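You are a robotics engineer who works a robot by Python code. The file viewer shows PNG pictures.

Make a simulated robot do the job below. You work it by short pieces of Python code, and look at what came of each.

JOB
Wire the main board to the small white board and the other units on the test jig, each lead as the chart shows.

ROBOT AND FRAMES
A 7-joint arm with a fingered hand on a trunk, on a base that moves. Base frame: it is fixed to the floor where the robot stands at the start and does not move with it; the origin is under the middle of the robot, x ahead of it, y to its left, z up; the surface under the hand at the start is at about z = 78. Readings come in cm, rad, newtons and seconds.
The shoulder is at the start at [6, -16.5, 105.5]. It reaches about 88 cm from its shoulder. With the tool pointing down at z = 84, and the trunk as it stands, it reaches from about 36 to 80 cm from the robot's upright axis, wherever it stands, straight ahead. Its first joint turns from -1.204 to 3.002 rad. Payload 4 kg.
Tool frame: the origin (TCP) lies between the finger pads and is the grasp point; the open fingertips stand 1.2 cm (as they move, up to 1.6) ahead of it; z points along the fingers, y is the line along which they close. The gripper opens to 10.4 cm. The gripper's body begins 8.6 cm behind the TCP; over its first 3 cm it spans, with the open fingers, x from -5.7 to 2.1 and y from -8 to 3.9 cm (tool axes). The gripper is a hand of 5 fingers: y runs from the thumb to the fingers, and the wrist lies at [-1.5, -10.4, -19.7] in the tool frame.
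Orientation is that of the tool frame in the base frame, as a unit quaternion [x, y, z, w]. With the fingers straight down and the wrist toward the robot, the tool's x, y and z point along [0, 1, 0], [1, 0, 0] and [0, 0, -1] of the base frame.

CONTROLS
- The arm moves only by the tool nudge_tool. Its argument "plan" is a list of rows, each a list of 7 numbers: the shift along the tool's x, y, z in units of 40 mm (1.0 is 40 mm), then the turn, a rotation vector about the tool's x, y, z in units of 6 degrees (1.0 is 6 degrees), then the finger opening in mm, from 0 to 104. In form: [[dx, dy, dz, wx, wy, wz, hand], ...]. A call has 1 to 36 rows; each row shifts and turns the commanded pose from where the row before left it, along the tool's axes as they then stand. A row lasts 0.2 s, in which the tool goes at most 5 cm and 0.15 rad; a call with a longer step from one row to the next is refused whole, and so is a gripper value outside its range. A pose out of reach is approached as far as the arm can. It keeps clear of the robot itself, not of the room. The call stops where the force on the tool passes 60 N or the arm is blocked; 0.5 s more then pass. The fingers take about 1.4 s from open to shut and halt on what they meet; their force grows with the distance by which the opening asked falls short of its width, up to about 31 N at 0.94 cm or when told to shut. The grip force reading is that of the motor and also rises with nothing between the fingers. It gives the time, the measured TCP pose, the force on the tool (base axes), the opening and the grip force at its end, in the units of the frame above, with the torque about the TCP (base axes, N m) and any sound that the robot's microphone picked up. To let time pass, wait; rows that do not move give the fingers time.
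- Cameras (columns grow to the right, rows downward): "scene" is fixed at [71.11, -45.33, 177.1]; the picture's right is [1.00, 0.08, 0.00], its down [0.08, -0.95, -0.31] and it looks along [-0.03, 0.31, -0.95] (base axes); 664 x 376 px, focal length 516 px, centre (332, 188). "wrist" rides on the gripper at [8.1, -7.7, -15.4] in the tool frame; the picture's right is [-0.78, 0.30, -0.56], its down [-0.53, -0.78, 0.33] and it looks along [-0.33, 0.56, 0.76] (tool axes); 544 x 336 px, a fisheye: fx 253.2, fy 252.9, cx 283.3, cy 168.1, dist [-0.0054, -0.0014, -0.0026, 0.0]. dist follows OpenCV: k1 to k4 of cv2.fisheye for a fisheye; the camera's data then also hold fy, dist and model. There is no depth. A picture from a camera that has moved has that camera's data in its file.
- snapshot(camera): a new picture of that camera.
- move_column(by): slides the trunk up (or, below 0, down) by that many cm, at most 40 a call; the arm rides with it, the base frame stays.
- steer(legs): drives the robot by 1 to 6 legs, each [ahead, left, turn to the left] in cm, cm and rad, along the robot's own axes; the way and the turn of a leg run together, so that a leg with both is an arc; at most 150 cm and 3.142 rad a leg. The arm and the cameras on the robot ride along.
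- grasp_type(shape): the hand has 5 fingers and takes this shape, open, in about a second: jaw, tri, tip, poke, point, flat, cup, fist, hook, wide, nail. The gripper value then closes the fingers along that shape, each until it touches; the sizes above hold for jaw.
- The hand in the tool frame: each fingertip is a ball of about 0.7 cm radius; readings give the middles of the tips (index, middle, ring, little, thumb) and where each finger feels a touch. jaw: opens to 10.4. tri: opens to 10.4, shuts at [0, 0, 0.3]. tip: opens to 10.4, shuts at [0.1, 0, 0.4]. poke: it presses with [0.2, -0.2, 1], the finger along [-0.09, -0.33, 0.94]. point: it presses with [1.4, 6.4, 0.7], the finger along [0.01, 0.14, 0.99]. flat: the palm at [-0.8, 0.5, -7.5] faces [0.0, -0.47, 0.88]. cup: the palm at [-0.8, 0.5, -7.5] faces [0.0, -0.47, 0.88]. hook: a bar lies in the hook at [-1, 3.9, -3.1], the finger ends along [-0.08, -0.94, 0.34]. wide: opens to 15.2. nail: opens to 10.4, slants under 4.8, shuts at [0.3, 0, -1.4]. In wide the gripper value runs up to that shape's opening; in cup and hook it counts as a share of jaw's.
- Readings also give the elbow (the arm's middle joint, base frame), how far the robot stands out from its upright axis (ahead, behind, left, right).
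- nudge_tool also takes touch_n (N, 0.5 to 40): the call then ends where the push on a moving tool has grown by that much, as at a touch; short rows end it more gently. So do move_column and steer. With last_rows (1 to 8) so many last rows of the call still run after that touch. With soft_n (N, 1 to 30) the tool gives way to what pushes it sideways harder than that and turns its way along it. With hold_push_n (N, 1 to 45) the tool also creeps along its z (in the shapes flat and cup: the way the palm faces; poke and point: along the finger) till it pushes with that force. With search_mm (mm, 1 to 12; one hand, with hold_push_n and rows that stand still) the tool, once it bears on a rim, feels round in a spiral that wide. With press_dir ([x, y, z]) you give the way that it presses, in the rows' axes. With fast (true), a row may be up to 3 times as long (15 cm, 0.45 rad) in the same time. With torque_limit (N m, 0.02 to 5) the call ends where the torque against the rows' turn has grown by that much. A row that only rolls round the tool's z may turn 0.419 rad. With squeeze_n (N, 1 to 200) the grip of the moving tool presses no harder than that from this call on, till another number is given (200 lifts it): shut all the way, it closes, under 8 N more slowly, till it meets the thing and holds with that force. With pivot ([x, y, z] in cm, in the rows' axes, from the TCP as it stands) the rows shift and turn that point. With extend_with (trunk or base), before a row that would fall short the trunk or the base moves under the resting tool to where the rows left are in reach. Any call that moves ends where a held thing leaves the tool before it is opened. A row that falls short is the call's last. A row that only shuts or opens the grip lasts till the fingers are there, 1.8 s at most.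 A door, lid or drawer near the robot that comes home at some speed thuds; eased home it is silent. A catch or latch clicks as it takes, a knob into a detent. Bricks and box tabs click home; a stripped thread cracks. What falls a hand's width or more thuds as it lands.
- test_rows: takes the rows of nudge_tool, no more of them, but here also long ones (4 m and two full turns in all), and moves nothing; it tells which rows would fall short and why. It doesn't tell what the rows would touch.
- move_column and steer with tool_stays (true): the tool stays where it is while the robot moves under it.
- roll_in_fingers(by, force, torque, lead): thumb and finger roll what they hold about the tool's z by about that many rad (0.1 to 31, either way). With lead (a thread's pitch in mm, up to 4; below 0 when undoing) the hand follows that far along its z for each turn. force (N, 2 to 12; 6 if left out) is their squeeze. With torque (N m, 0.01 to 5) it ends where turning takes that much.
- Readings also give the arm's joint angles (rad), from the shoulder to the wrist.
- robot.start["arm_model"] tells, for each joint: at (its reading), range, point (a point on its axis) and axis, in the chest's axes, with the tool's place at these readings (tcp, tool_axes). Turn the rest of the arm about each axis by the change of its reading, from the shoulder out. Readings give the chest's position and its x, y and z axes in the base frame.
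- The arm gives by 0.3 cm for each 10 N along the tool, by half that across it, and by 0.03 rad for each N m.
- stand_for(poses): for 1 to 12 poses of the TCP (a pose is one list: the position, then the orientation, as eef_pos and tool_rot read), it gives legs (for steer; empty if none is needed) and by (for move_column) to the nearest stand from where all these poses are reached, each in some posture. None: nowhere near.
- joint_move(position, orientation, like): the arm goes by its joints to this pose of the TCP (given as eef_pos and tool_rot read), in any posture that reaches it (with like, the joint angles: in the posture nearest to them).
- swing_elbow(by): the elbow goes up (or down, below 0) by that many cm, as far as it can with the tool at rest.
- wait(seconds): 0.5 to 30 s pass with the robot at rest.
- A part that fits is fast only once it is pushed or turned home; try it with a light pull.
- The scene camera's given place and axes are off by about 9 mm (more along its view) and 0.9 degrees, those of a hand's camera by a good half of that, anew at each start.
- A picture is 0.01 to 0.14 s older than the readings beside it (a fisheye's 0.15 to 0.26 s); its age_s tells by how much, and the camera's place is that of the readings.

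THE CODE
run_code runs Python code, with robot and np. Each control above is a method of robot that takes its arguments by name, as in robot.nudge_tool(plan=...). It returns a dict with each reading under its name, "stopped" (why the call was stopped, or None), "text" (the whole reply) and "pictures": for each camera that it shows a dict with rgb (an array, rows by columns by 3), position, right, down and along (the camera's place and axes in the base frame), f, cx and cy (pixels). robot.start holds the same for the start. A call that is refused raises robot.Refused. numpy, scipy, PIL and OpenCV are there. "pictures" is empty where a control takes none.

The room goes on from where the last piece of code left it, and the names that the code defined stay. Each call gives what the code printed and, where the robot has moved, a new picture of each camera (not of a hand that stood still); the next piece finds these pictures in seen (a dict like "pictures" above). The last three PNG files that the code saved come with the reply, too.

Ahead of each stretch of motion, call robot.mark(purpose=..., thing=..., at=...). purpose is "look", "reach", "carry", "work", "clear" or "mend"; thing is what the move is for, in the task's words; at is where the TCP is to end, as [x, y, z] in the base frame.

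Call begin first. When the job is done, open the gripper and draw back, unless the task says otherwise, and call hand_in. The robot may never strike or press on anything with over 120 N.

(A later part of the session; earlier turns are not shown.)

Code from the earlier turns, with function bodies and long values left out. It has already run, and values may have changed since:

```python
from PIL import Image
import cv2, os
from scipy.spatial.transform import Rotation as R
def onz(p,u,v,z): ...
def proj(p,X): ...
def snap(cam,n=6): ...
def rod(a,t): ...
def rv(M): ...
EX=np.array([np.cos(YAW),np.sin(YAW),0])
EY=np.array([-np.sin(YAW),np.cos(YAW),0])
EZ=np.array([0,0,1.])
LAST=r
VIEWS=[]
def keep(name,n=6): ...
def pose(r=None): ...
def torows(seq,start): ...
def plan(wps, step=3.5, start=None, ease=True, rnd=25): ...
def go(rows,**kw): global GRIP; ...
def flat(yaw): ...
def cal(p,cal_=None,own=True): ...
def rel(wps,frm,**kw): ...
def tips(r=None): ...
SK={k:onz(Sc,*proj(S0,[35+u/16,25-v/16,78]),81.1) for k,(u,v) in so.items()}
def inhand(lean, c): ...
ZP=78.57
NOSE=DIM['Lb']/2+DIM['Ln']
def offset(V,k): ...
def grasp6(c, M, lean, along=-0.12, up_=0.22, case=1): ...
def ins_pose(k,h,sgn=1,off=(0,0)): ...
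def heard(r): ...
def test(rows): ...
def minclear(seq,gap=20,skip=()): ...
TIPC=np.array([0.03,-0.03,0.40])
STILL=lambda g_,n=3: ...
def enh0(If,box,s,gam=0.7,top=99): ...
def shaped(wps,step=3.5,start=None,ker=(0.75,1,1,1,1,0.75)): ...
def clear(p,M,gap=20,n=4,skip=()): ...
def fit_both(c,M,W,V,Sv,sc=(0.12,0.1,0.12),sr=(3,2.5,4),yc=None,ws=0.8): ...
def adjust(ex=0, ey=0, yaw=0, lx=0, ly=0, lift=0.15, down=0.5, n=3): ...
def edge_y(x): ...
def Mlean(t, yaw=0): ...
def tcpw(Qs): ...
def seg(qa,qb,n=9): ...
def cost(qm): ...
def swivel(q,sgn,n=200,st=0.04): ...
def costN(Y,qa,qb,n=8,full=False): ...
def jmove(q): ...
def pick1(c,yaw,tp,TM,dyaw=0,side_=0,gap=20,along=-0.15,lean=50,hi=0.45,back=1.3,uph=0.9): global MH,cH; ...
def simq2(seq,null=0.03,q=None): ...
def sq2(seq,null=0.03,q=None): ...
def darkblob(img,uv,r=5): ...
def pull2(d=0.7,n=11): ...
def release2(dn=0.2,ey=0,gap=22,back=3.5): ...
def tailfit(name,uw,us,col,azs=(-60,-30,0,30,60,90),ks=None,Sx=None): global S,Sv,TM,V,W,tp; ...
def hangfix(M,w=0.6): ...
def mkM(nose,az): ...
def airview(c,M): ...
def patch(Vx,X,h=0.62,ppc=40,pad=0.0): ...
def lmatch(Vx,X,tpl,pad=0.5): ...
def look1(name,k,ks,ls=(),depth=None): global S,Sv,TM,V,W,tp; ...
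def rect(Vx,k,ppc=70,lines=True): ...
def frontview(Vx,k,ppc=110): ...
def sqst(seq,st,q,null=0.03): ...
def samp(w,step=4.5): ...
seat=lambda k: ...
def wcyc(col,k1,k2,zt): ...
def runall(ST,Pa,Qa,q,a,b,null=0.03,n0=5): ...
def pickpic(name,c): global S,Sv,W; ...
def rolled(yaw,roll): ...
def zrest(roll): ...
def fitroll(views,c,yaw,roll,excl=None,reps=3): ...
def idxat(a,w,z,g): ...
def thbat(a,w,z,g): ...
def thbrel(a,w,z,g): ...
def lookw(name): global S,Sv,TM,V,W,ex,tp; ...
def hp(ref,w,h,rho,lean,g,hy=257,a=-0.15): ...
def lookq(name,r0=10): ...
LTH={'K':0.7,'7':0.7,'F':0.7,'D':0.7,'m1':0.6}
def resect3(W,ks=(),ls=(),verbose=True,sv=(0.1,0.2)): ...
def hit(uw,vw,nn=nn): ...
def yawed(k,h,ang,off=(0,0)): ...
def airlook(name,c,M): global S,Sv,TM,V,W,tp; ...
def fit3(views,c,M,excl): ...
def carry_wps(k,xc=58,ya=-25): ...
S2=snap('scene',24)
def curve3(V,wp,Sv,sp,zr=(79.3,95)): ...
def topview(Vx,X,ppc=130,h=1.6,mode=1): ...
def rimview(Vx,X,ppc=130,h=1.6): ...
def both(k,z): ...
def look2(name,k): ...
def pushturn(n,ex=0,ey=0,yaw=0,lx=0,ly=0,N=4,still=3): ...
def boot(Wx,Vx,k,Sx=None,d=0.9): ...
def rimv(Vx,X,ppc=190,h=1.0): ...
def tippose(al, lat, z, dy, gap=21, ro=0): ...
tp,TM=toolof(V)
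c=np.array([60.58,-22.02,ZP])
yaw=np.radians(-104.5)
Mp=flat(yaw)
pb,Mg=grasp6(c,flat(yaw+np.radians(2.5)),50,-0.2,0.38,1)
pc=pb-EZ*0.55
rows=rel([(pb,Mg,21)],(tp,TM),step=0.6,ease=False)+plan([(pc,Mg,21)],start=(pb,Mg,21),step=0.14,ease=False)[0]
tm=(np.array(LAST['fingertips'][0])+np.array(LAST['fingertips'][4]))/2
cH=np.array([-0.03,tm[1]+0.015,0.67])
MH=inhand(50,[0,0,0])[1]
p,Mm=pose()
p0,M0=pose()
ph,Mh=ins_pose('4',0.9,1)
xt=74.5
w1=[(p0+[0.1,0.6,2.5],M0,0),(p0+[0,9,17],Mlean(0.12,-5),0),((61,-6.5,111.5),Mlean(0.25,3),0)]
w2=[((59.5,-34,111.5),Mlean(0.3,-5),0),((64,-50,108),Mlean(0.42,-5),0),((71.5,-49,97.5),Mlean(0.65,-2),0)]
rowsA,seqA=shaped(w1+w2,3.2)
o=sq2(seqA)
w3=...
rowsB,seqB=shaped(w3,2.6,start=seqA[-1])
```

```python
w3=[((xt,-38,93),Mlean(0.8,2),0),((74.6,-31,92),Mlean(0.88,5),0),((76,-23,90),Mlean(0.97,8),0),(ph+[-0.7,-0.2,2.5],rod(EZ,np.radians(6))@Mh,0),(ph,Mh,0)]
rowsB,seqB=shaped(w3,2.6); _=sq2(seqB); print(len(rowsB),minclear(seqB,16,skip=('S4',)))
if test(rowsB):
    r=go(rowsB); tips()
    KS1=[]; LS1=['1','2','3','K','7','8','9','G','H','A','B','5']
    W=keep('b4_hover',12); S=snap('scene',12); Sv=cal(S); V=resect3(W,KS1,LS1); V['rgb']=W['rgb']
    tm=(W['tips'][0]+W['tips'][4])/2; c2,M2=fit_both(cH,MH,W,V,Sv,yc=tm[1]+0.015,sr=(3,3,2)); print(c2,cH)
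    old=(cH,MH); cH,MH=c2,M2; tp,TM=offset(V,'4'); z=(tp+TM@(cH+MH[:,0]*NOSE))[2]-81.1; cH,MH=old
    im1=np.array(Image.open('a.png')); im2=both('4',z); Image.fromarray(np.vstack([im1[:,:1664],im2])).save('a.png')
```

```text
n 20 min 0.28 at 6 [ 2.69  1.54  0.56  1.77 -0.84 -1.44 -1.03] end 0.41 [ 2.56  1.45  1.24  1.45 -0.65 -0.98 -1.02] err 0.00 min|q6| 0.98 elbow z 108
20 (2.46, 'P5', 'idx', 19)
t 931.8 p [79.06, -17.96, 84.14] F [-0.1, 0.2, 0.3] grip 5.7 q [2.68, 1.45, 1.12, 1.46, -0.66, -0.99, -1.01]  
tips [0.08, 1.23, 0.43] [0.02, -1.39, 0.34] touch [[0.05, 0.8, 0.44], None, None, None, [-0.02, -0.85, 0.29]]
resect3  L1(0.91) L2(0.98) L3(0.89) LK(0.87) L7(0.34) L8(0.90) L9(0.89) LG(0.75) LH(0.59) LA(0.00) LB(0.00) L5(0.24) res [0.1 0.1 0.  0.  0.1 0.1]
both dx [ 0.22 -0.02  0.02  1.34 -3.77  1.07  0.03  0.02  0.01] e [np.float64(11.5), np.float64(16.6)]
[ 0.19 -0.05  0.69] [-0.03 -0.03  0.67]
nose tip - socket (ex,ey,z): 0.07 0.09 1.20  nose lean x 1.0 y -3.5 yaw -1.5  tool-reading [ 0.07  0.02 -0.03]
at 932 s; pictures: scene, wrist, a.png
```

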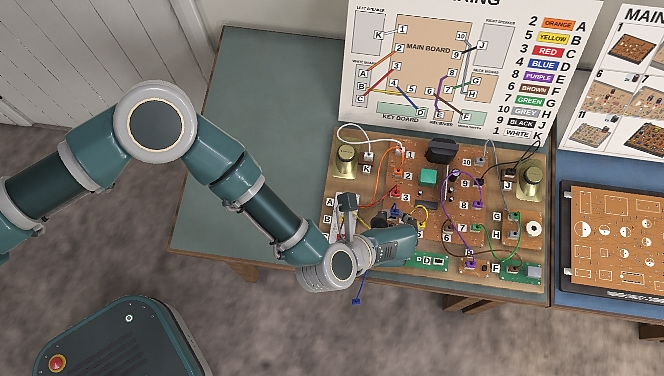

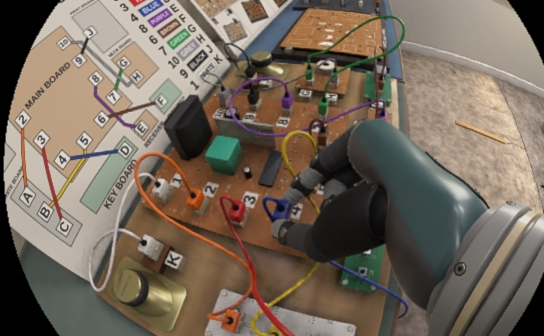

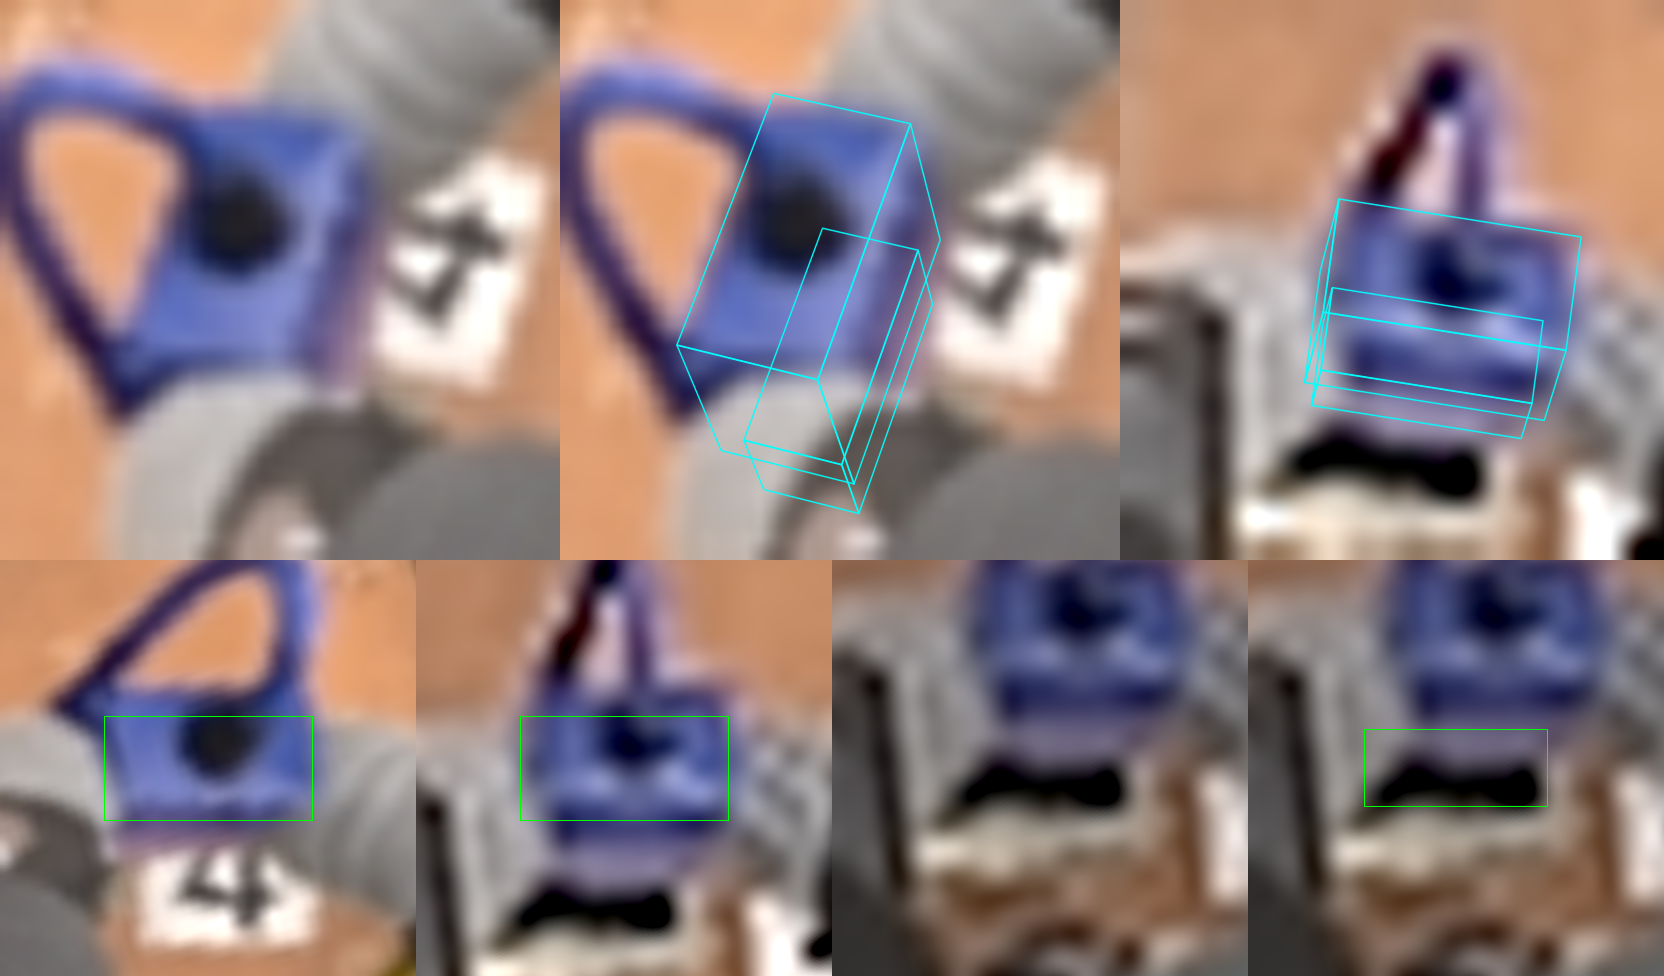

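```python
u0,v0=proj(Sv,tp+TM@c2).astype(int)-10
sp=[(u0+(x-1120)/28-0.5,v0+y/28-0.5) for x,y in[(1445,75),(1415,130),(1380,185),(1350,250),(1320,330),(1300,420),(1285,480)]]
wp=[(264+x/14-0.5,192+y/14-0.5) for x,y in[(15,190),(45,265),(85,335),(120,400)]]
_=curve3(V,wp,Sv,sp,(80,88)); print(SK['4'])
u,v=proj(Sv,SK['4']).astype(int); bx=(u-25,v-18,u+15,v+22); S=snap('scene',20); Sv=cal(S); a=enh0(S['rgb'],bx,16,0.8); b=enh0(S2['rgb'],bx,16,0.8)
wb_=(255,185,415,320); w_=cv2.resize(enh0(W['rgb'],wb_,4,0.8),(700,640))
Image.fromarray(np.hstack([a,b,w_])).save('a.png')
for uv in ((332,263),(360,277),(390,292),(405,308)): print([np.round(onz(V,*uv,z),1) for z in (79.5,81)])
```

```text
(265, 205) [[78.9, -16.2, 84.8]]
(267, 210) [[78.8, -16.3, 84.1]]
(270, 215) [[78.7, -16.5, 83.6]]
(272, 220) [[78.6, -16.6, 83.0]]
[ 79.06 -17.52  81.1 ]
[array([ 77. , -22. ,  79.5]), array([ 76.6, -22. ,  81. ])]
[array([ 76.1, -24.7,  79.5]), array([ 75.8, -24.4,  81. ])]
[array([ 75.1, -27.5,  79.5]), array([ 74.8, -27.1,  81. ])]
[array([ 73.7, -29.1,  79.5]), array([ 73.5, -28.6,  81. ])]
at 932 s; pictures: a.png
```

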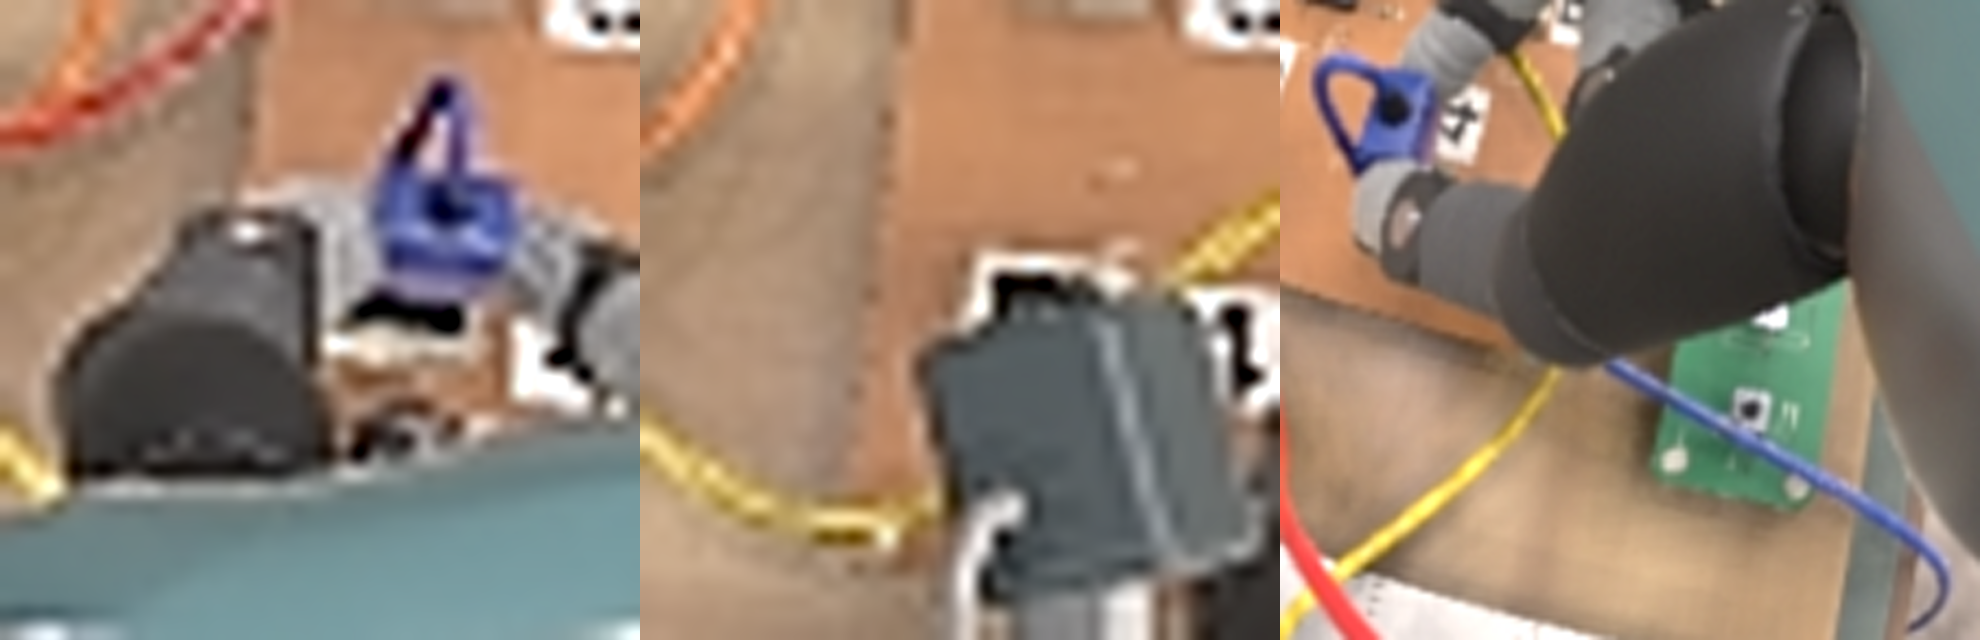

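```python
cH,MH=c2,M2; off=pose()[0]-tp; ph,Mh=ins_pose('4',0.7,1); ph=ph+off
def yw(p,M,ang,d):
    c_=p+M@cH; Q_=rod(EZ,np.radians(ang)); return (c_+Q_@(p-c_)+d,Q_@M,0)
wps=[yw(ph,Mh,8,-EX*0.3+EY*1.5+EZ*0.9),yw(ph,Mh,15,-EX*0.9+EY*2.7+EZ*0.9),yw(ph,Mh,15,-EX*1.2+EY*1.0+EZ*0.3),yw(ph,Mh,8,-EX*0.7+EZ*0),(ph,Mh,0)]
rows,seq=plan(wps,step=0.9,rnd=6); _=sq2(seq); print(len(rows),minclear(seq,16,skip=('S4',)))
robot.mark(purpose="mend",thing="blue cable clear of socket 4",at=[float(v) for v in ph])
if minclear(seq,16,skip=('S4',))[0]>0.5 and test(rows):
    r=go(rows); look2('b4_h2','4'); im=np.array(Image.open('a.png'))
    u,v=proj(Sv,SK['4']).astype(int); bx=(u-25,v-24,u+15,v+16); a=enh0(S['rgb'],bx,16,0.8); w_=cv2.resize(enh0(W['rgb'],(225,175,385,310),4,0.8),(760,640)); Image.fromarray(np.hstack([a,w_])).save('b.png')
```

```text
n 24 min 0.32 at 0 [ 2.65  1.44  1.15  1.46 -0.66 -0.99 -1.01] end 0.62 [ 2.34  1.5   1.41  1.43 -0.61 -1.08 -0.96] err 0.00 min|q6| 0.99 elbow z 113
24 (1.29, 'b3', 'idxtip', 10)
t 936.9 p [79.25, -18.19, 83.7] F [0.6, -0.4, -0.6] grip 5.9 q [2.66, 1.51, 1.11, 1.42, -0.63, -1.09, -0.98]  
nose tip - socket (ex,ey,z): -0.20 -0.04 0.73  nose lean x -0.1 y -0.1 yaw 0.8  tool-reading [-0.35  0.03 -0.09]
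tips [0.08, 1.23, 0.43] [0.02, -1.39, 0.34] touch [[0.09, 0.77, 0.33], None, None, None, [0.02, -0.82, 0.28]]
at 937 s; pictures: scene, wrist, a.png, b.png
```

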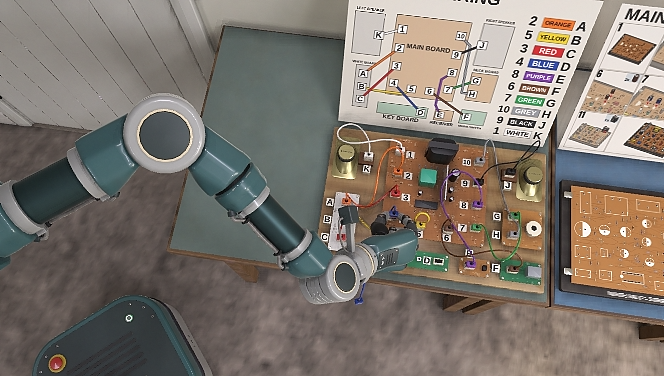

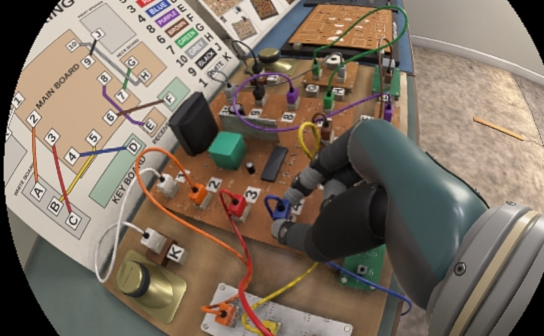

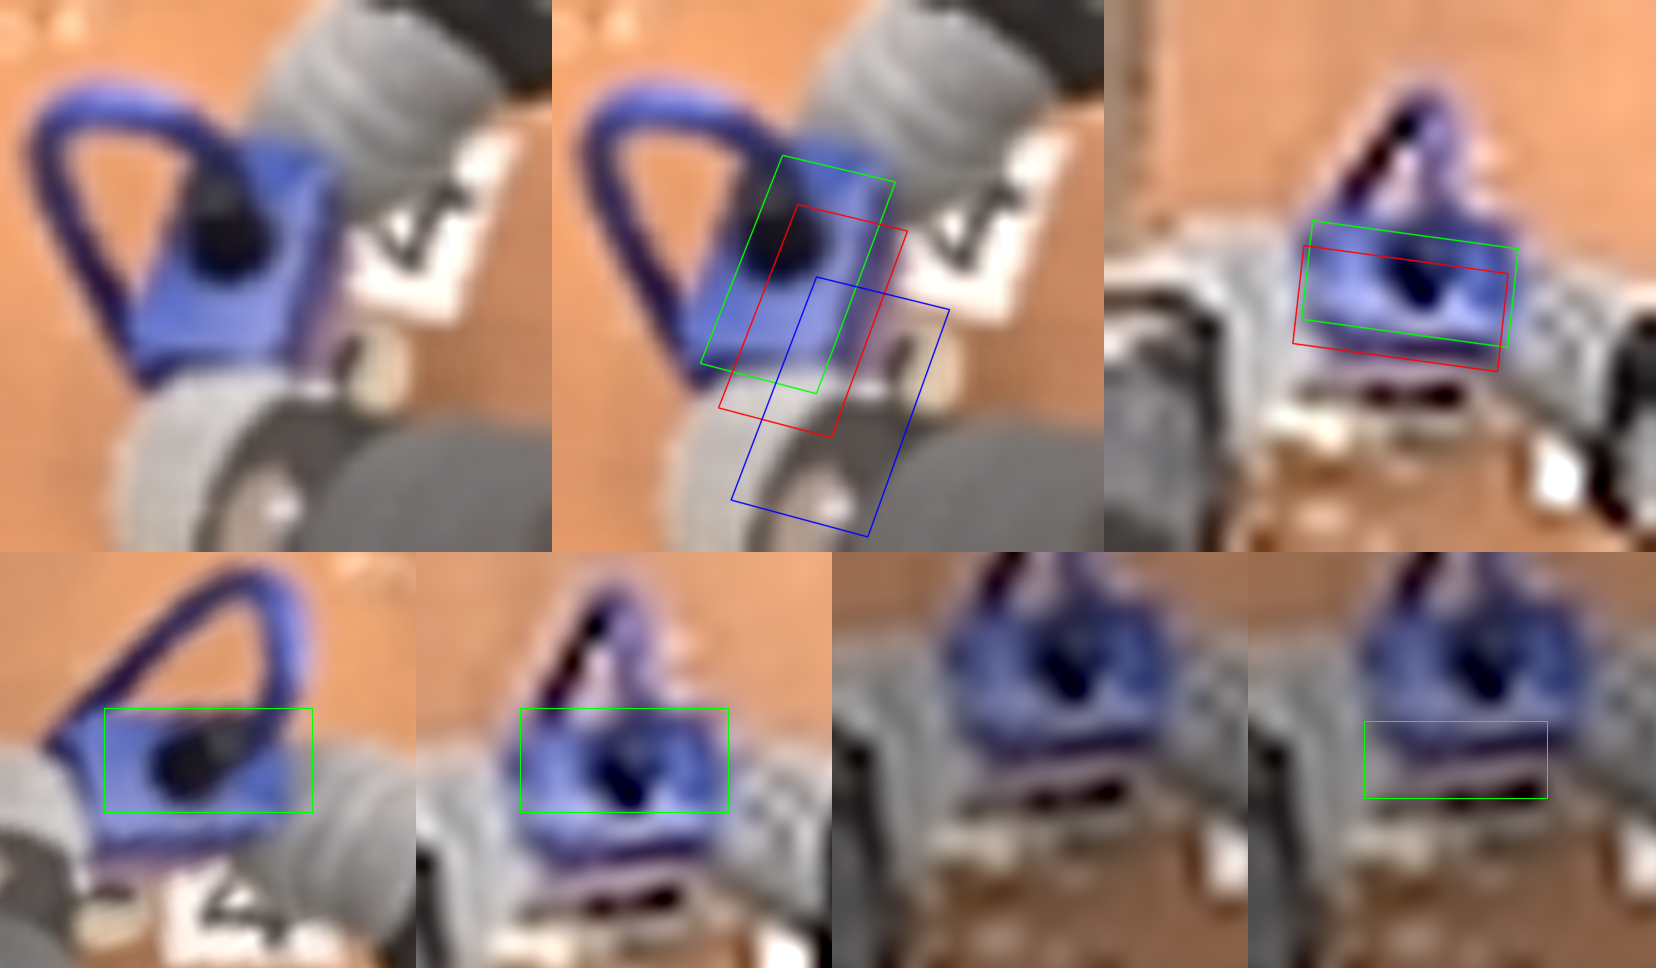

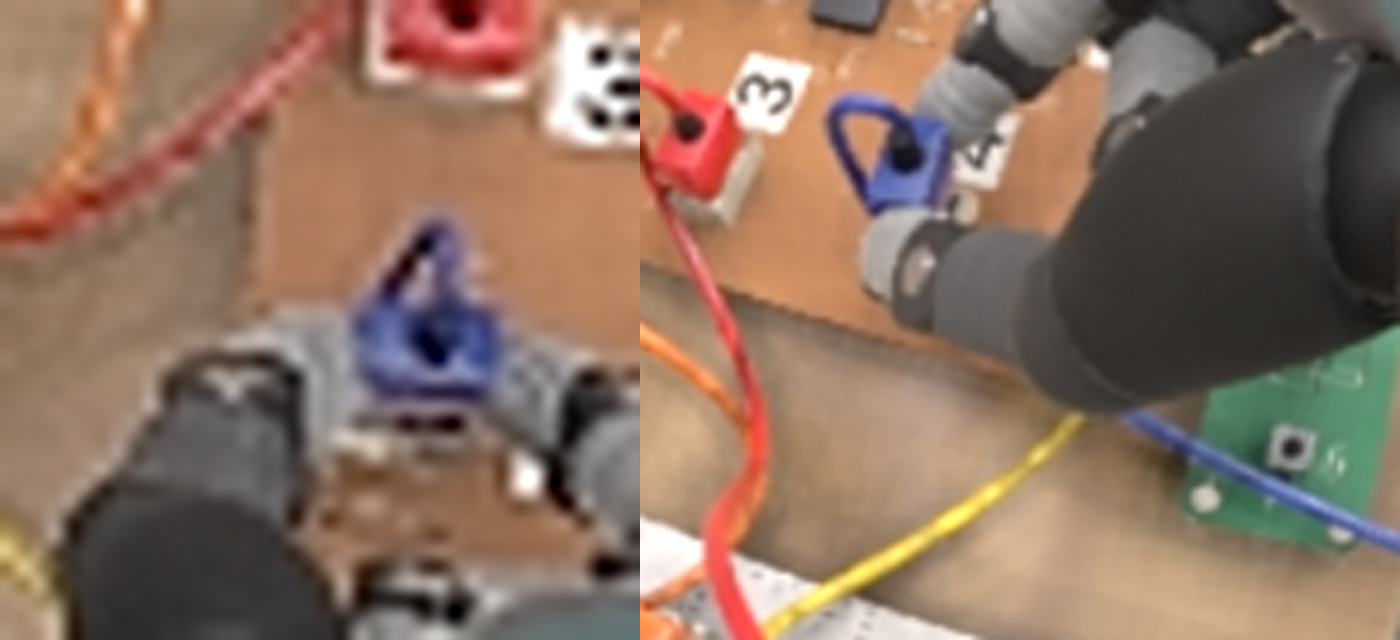

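```python
W=keep('b4_h2b',20); S=snap('scene',20); Sv=cal(S); V=resect3(W,KS1,LS1); V['rgb']=W['rgb']; tp,TM=offset(V,'4')
u,v=proj(Sv,SK['4']+EZ).astype(int); u0,v0=u-11,v-12
sp=[(u0+(x-1104)/24-0.5,v0+y/24-0.5) for x,y in[(1415,115),(1385,150),(1352,195),(1320,250),(1290,320)]]
wp=[(262+x/12-0.5,188+y/12-0.5) for x,y in[(45,165),(65,230),(100,300),(125,345),(145,385)]]
P=curve3(V,wp,Sv,sp,(80,88))
for x in P:
    for X in x: D=X-SK['4']; print('ex %.2f ey %.2f z %.2f'%(D@EX,D@EY,D[2]))
print([np.round(onz(V,330,263,z),1) for z in (79.5,81)])
out=[np.vstack([rimv(V,SK['4']-EX*0.6,ppc=150,h=1.6)[:480],rimv(Sv,SK['4']-EX*0.6,ppc=150,h=1.6)[:480]])]
Wx=[w for w in VIEWS if w['name']=='r3_hover'][-1]; Vx=resect3(Wx,[],['1','2','K','8','9'],verbose=False); Vx['rgb']=Wx['rgb']; Wy=[w for w in VIEWS if w['name']=='b4_hover'][-1]; Vy=resect3(Wy,[],LS1,verbose=False); Vy['rgb']=Wy['rgb']
out.append(np.vstack([rimv(Vx,SK['3']-EX*0.6,ppc=150,h=1.6)[:480],rimv(Vy,SK['4']-EX*0.6,ppc=150,h=1.6)[:480]]))
Image.fromarray(np.hstack(out)).save('a.png')
```

```text
resect3  L1(0.65) L2(0.98) L3(0.91) LK(0.89) L7(0.22) L8(0.79) L9(0.76) LG(0.57) LH(0.64) LA(0.00) LB(0.00) L5(0.28) res [0.1 0.2 0.2]
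nose tip - socket (ex,ey,z): -0.20 -0.04 0.73  nose lean x -0.1 y -0.1 yaw 0.8  tool-reading [-0.35  0.03 -0.09]
(265, 201) [[78.9, -16.4, 84.5]]
(267, 207) [[78.9, -16.4, 83.6]]
(270, 212) [[78.7, -16.6, 83.0]]
(272, 216) [[78.6, -16.7, 82.6]]
(274, 220) [[78.6, -16.8, 82.1]]
ex -0.23 ey 1.06 z 3.45
ex -0.20 ey 1.13 z 2.50
ex -0.39 ey 0.93 z 1.95
ex -0.50 ey 0.78 z 1.55
ex -0.55 ey 0.71 z 1.05
[array([ 76.7, -21.9,  79.5]), array([ 76.3, -21.9,  81. ])]
at 937 s; pictures: a.png
```

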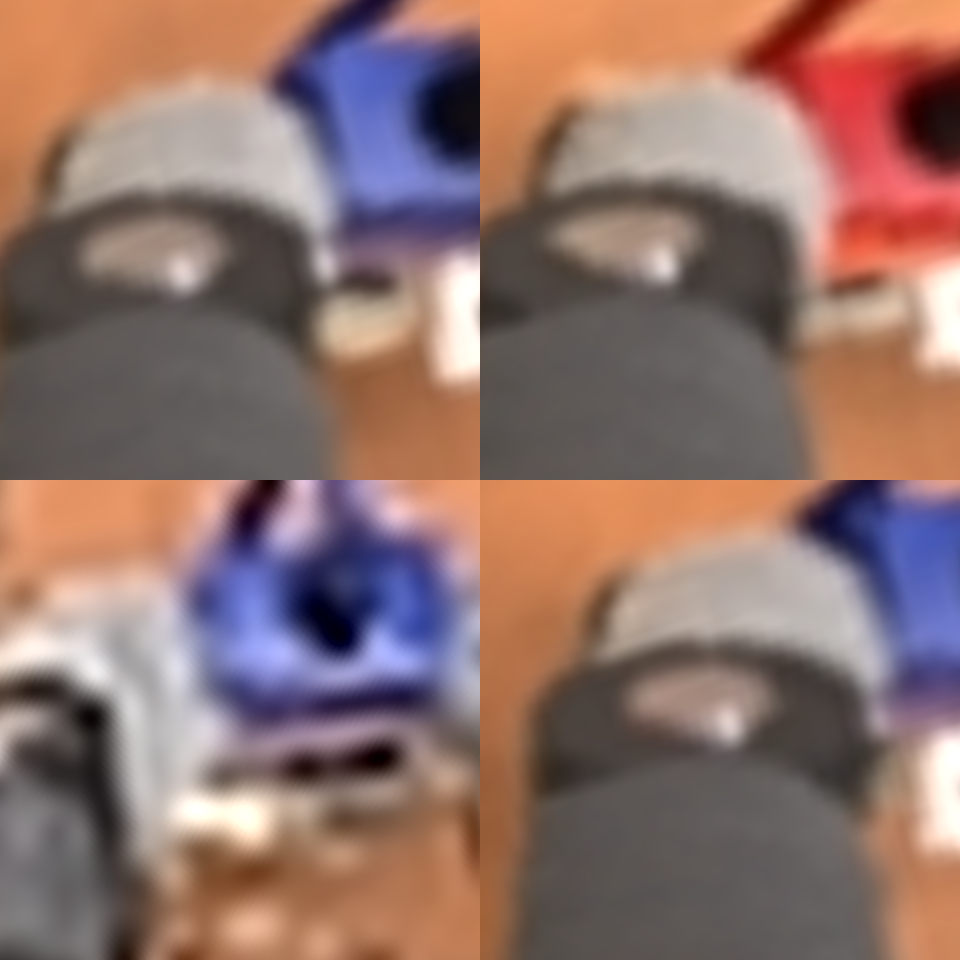

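```python
print(LTH); LTH.update({'8':0.74,'9':0.74,'1':0.8})
V=resect3(W,KS1,LS1); V['rgb']=W['rgb']; tp,TM=offset(V,'4'); print(np.degrees(R.from_matrix(TM@pose()[1].T).as_rotvec()))
V=resect3(W,KS1,LS1,sv=(0.1,0.4)); V['rgb']=W['rgb']; tp,TM=offset(V,'4'); print(np.degrees(R.from_matrix(TM@pose()[1].T).as_rotvec()))
boot(W,V,'3'); boot(W,V,'2'); boot(W,V,'4',d=-0.7)
print(LAST['chest position'],LAST['chest axes'],LAST['robot x, y, heading'])
tm=(W['tips'][0]+W['tips'][4])/2; c3,M3=fit_both(cH,MH,W,V,Sv,yc=tm[1]+0.015,sr=(3,3,2)); print(c3,cH)
```

```text
{'K': 0.7, '7': 0.7, 'F': 0.7, 'D': 0.7, 'm1': 0.6}
resect3  L1(0.65) L2(0.98) L3(0.91) LK(0.89) L7(0.22) L8(0.79) L9(0.76) LG(0.57) LH(0.64) LA(0.00) LB(0.00) L5(0.28) res [0.2 0.1 0.1 0.1 0.2]
nose tip - socket (ex,ey,z): -0.19 -0.04 0.74  nose lean x 0.1 y -0.1 yaw 0.9  tool-reading [-0.34  0.03 -0.09]
[-0.06  0.04  0.55]
resect3  L1(0.65) L2(0.98) L3(0.91) LK(0.89) L7(0.22) L8(0.79) L9(0.76) LG(0.57) LH(0.64) LA(0.00) LB(0.00) L5(0.28) res [0.2 0.1 0.1 0.1 0.3]
nose tip - socket (ex,ey,z): -0.17 -0.06 0.77  nose lean x -0.0 y -0.1 yaw 1.0  tool-reading [-0.32  0.01 -0.05]
[-0.11  0.19  0.67]
3 boot ex -0.02 ey -0.09 z 1.43 [ 0.9 -0.1 -0.2 -0.4]  on plane: wrist -0.02 0.03 scene 0.02 -0.13
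2 boot ex -0.03 ey -0.12 z 1.54 [ 0.4 -0.2 -0.1 -0.2]  on plane: wrist 0.03 0.06 scene 0.01 -0.08
4 boot ex 0.02 ey -0.01 z 2.49 [ 1.   0.3  0.  -0.4]  on plane: wrist -0.19 -0.08 scene -0.02 -0.23
[10.0, -53.91, 114.46] [[-0.6227, 0.7825, 0.0008], [-0.7825, -0.6227, 0.0048], [0.0042, 0.0024, 1.0]] [9.44, -54.21, 2.247]
both dx [-0.    0.01 -0.01 -0.33  0.6  -0.17  0.    0.06 -0.01] e [np.float64(12.4), np.float64(18.8)]
[ 0.18 -0.03  0.68] [ 0.19 -0.05  0.69]
at 937 s; pictures: a.png
```

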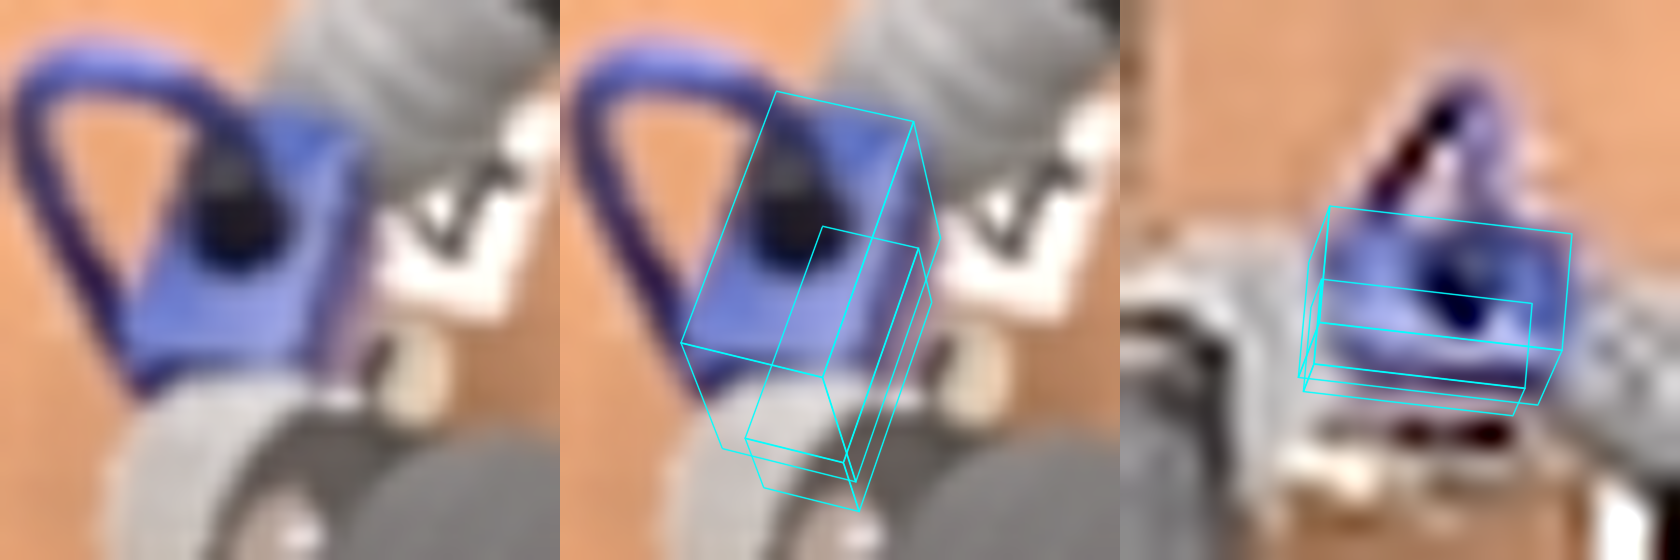

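```python
ph,Mh=ins_pose('4',0.3,1,(0.03,0))
wps=[yw(ph,Mh,18,-EX*0.9+EZ*0.3),yw(ph,Mh,20,-EX*1.0),yw(ph,Mh,10,-EX*0.4),(ph,Mh,0)]
_,seq=plan(wps,step=0.8,rnd=3,start=(tp,TM,0)); rows=torows(seq,(tp,TM)); print(len(rows),minclear(seq,16,skip=('S4',)))
r=go(rows,touch_n=2.5,squeeze_n=13); look2('b4_h3','4')
u,v=proj(Sv,SK['4']).astype(int); bx=(u-25,v-24,u+15,v+16); a=enh0(S['rgb'],bx,16,0.8); w_=cv2.resize(enh0(W['rgb'],(225,175,385,310),4,0.8),(760,640)); Image.fromarray(np.hstack([a,w_])).save('b.png')
```

```text
28 (1.84, 'b5', 'midK', 13)
t 942.8 p [79.24, -18.19, 83.14] F [-0.1, -0.2, -0.7] grip 6.1 q [2.66, 1.51, 1.12, 1.42, -0.62, -1.06, -0.97]  
nose tip - socket (ex,ey,z): 0.10 0.06 0.25  nose lean x -0.3 y 0.1 yaw -0.3  tool-reading [-0.04  0.11 -0.01]
tips [0.08, 1.23, 0.43] [0.02, -1.39, 0.34] touch [[0.17, 0.91, 0.47], None, None, None, [-0.02, -0.81, 0.27]]
at 943 s; pictures: scene, wrist, a.png, b.png
```

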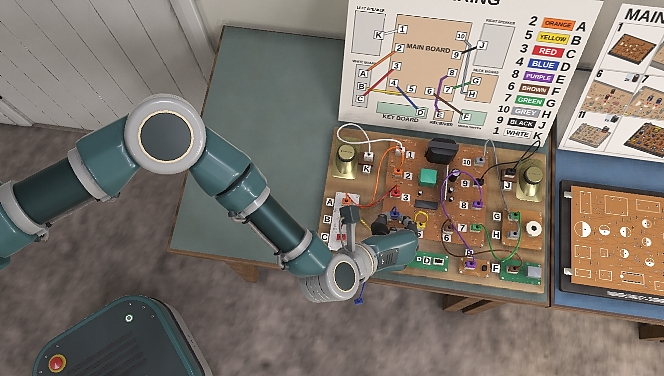

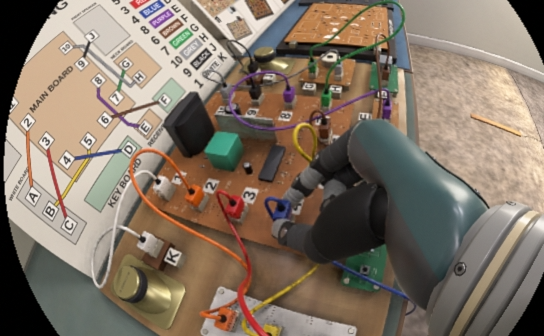

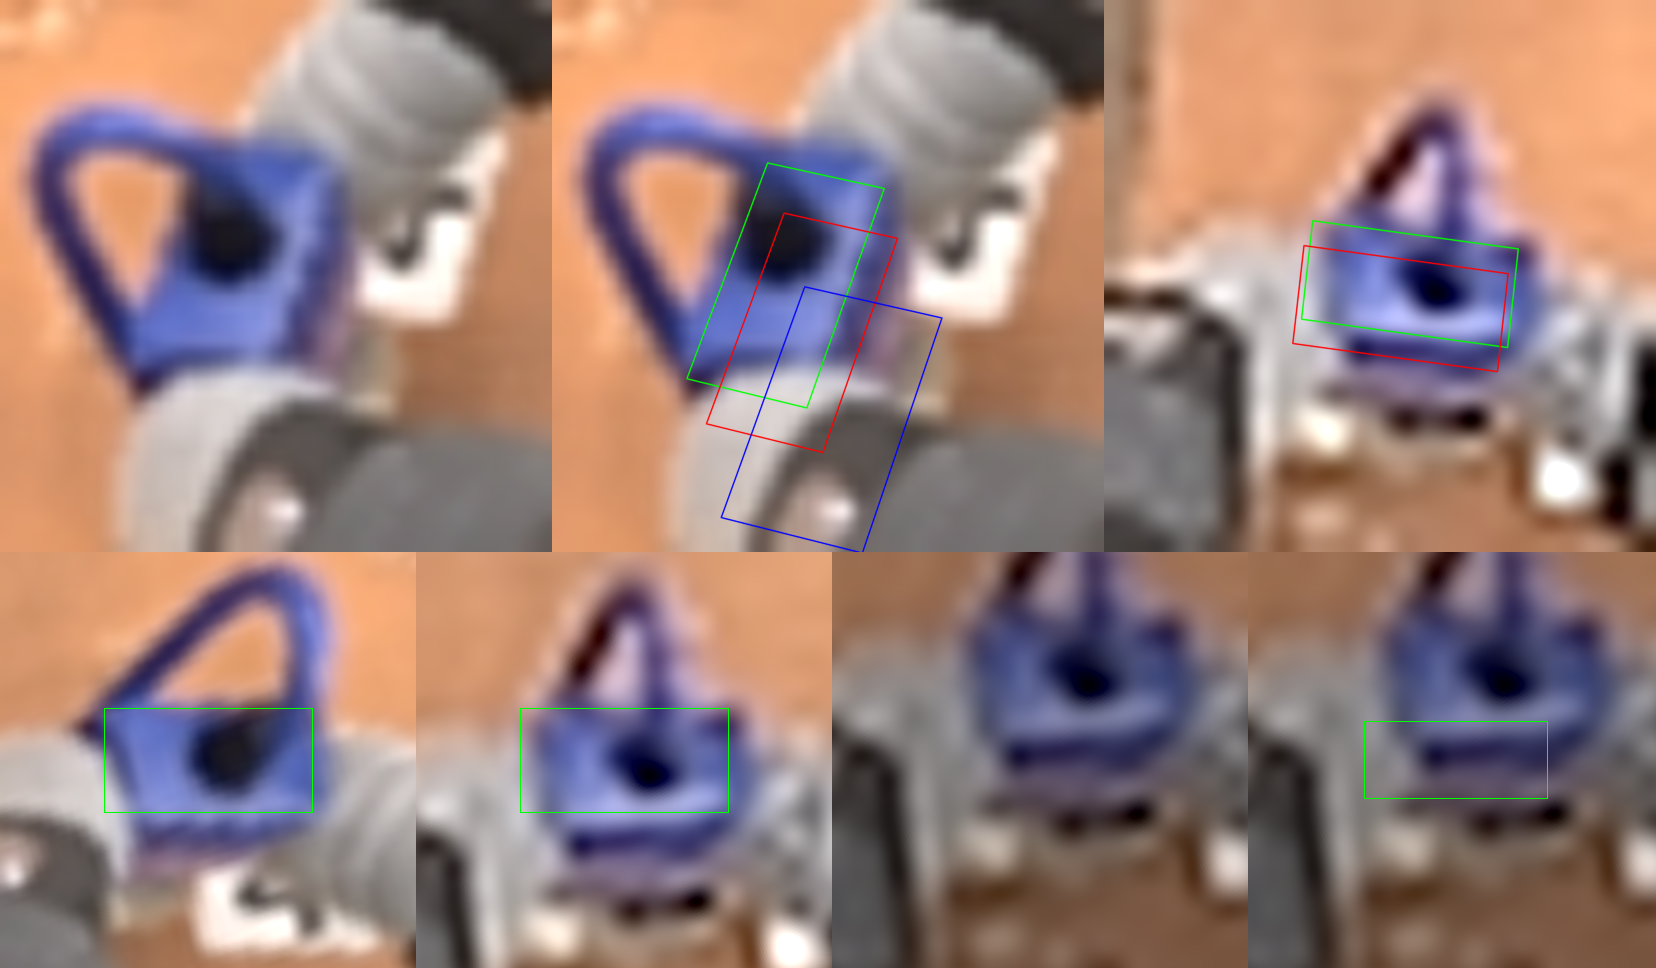

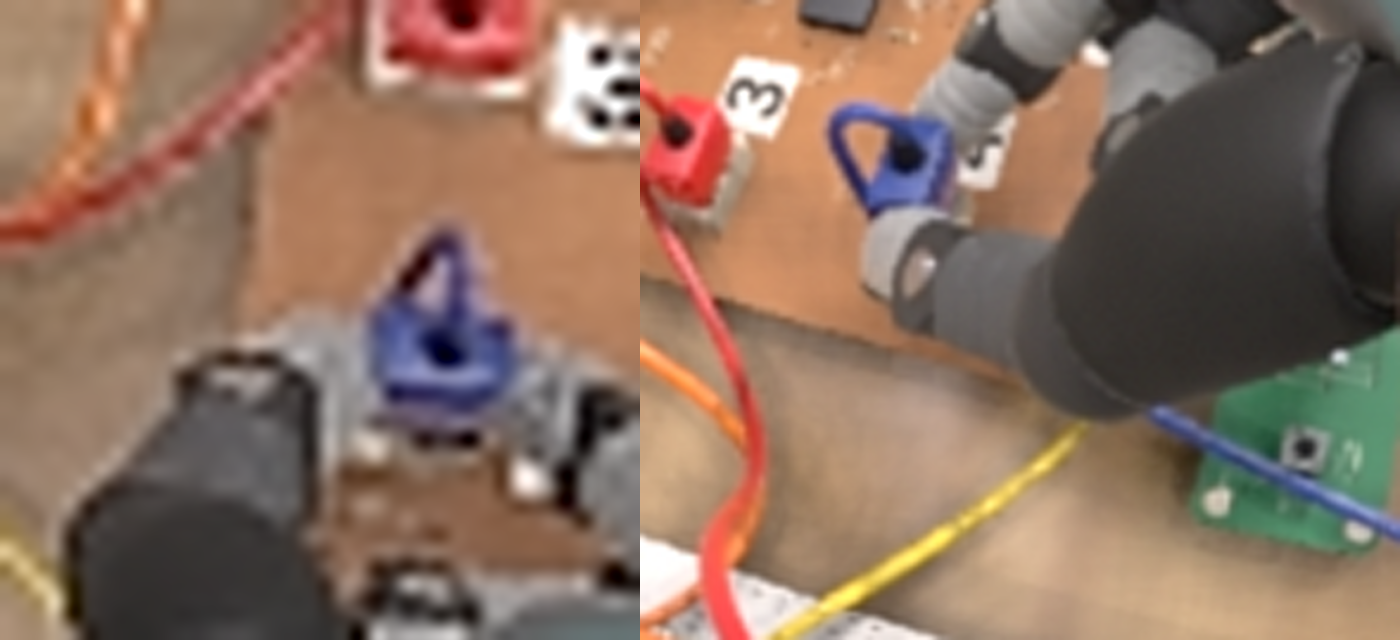

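```python
p,M=ins_pose('4',-0.8,1); robot.mark(purpose="carry",thing="blue lead's near plug into socket 4",at=[float(v) for v in p])
r=adjust(ex=-0.08,ey=-0.02,lx=2,lift=0.0,down=0.9,n=3); look2('b4_low','4'); zr=pose()[0][2]-((tp+TM@(cH+MH[:,0]*NOSE))[2]-81.1)
```

```text
t 945.7 p [79.1, -18.38, 82.64] F [1.2, 0.3, 0.8] grip 8.7 q [2.67, 1.51, 1.14, 1.43, -0.57, -1.07, -1.04]  STOP stopped in row 12: the force on the tool changed by as much 
nose moved ex -0.06 ey -0.18 z -0.50
nose tip - socket (ex,ey,z): 0.08 -0.04 -0.25  nose lean x 1.7 y 0.7 yaw -0.8  tool-reading [ 0.01  0.18 -0.02]
tips [0.08, 1.23, 0.43] [0.02, -1.39, 0.34] touch [[0.1, 0.74, 0.36], None, None, None, [-0.1, -0.84, 0.29]]
at 946 s; pictures: scene, wrist, a.png
```

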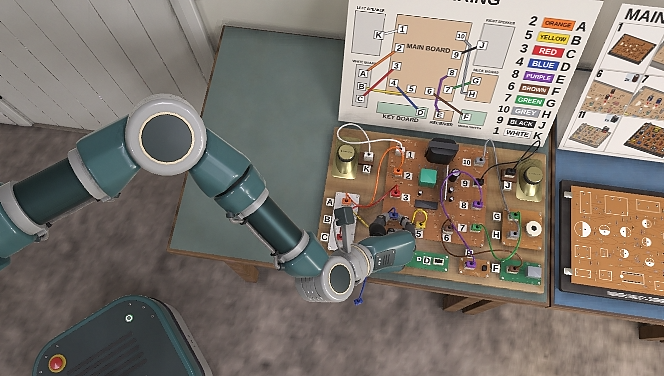

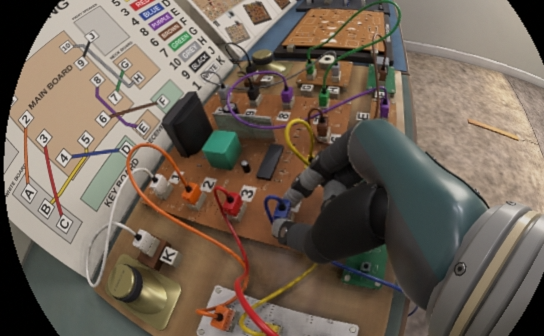

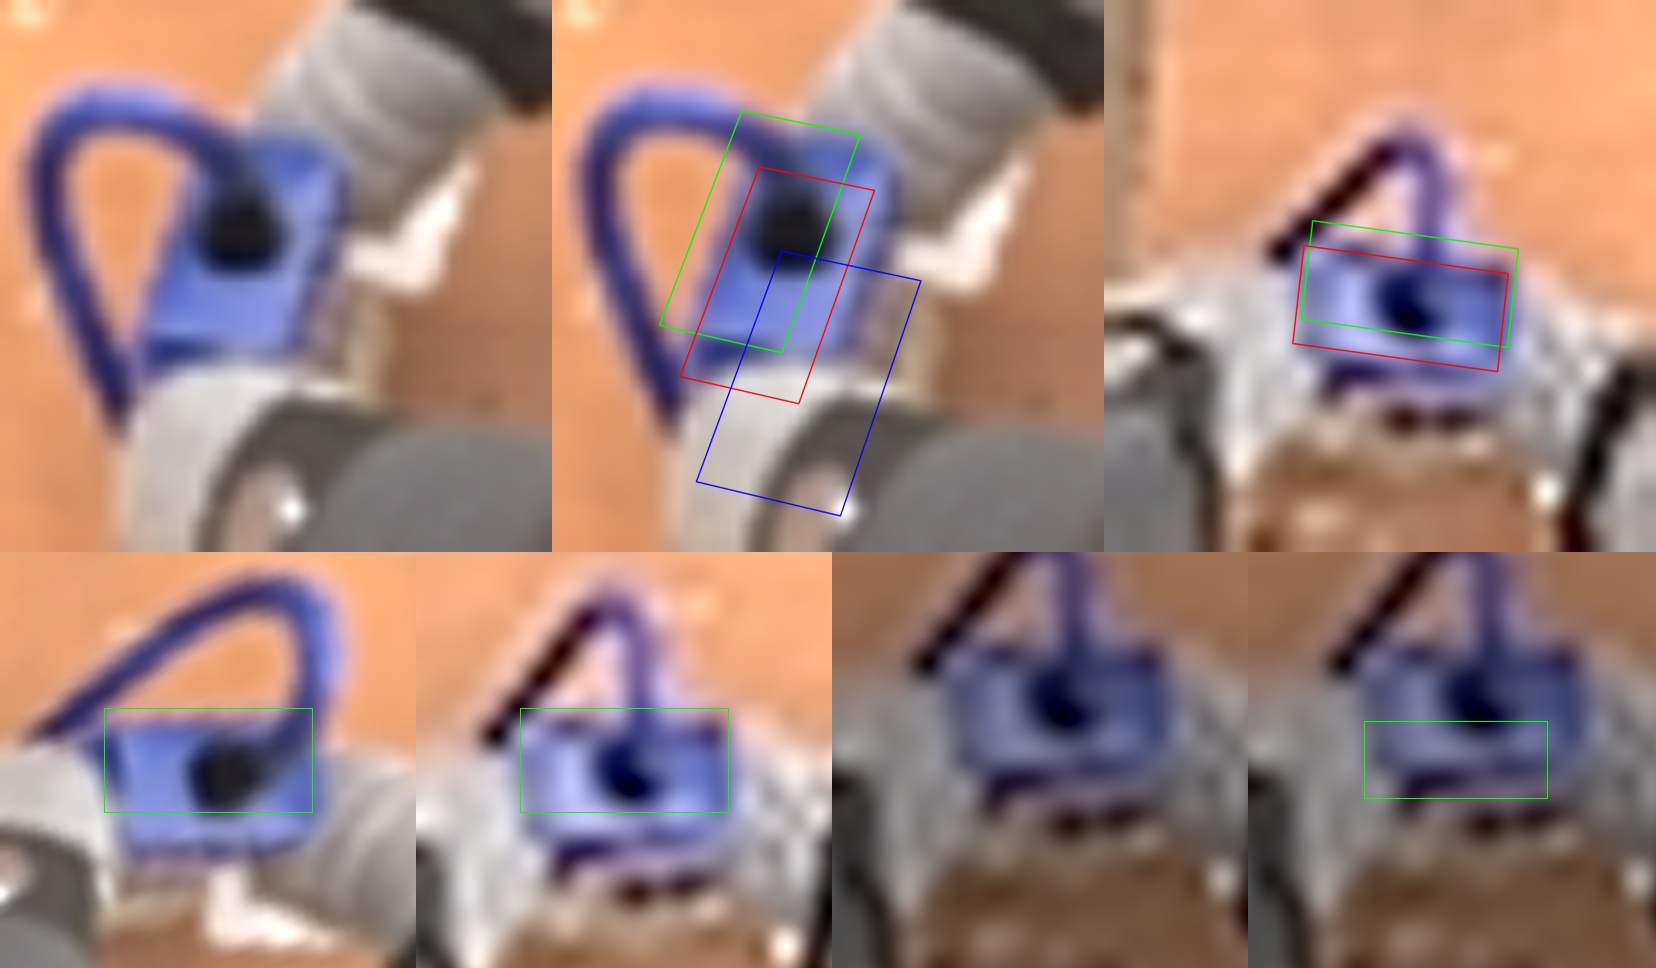

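```python
robot.mark(purpose="work",thing="blue lead's near plug home in socket 4",at=[float(v) for v in p])
r=pushturn(6,ex=0.02,ey=0.02,ly=-2,lx=1,N=3,still=3); print(heard(r)); look2('b4_p1','4')
```

```text
t 947.1 p [78.98, -18.22, 82.51] F [-1.9, -1.6, 6.1] grip 13.2 q [2.67, 1.5, 1.15, 1.43, -0.57, -1.03, -1.08]  
push 6: depth -0.38 moved ex -0.13 ey 0.15 dz -0.13
[]
nose tip - socket (ex,ey,z): 0.13 -0.09 -0.41  nose lean x 3.0 y -1.4 yaw -0.9  tool-reading [ 0.14  0.03 -0.03]
tips [0.08, 1.23, 0.43] [0.08, -1.3, 0.23] touch [[0.11, 0.79, 0.35], None, None, None, [0.12, -0.77, 0.31]]
at 947 s; pictures: scene, wrist, a.png
```

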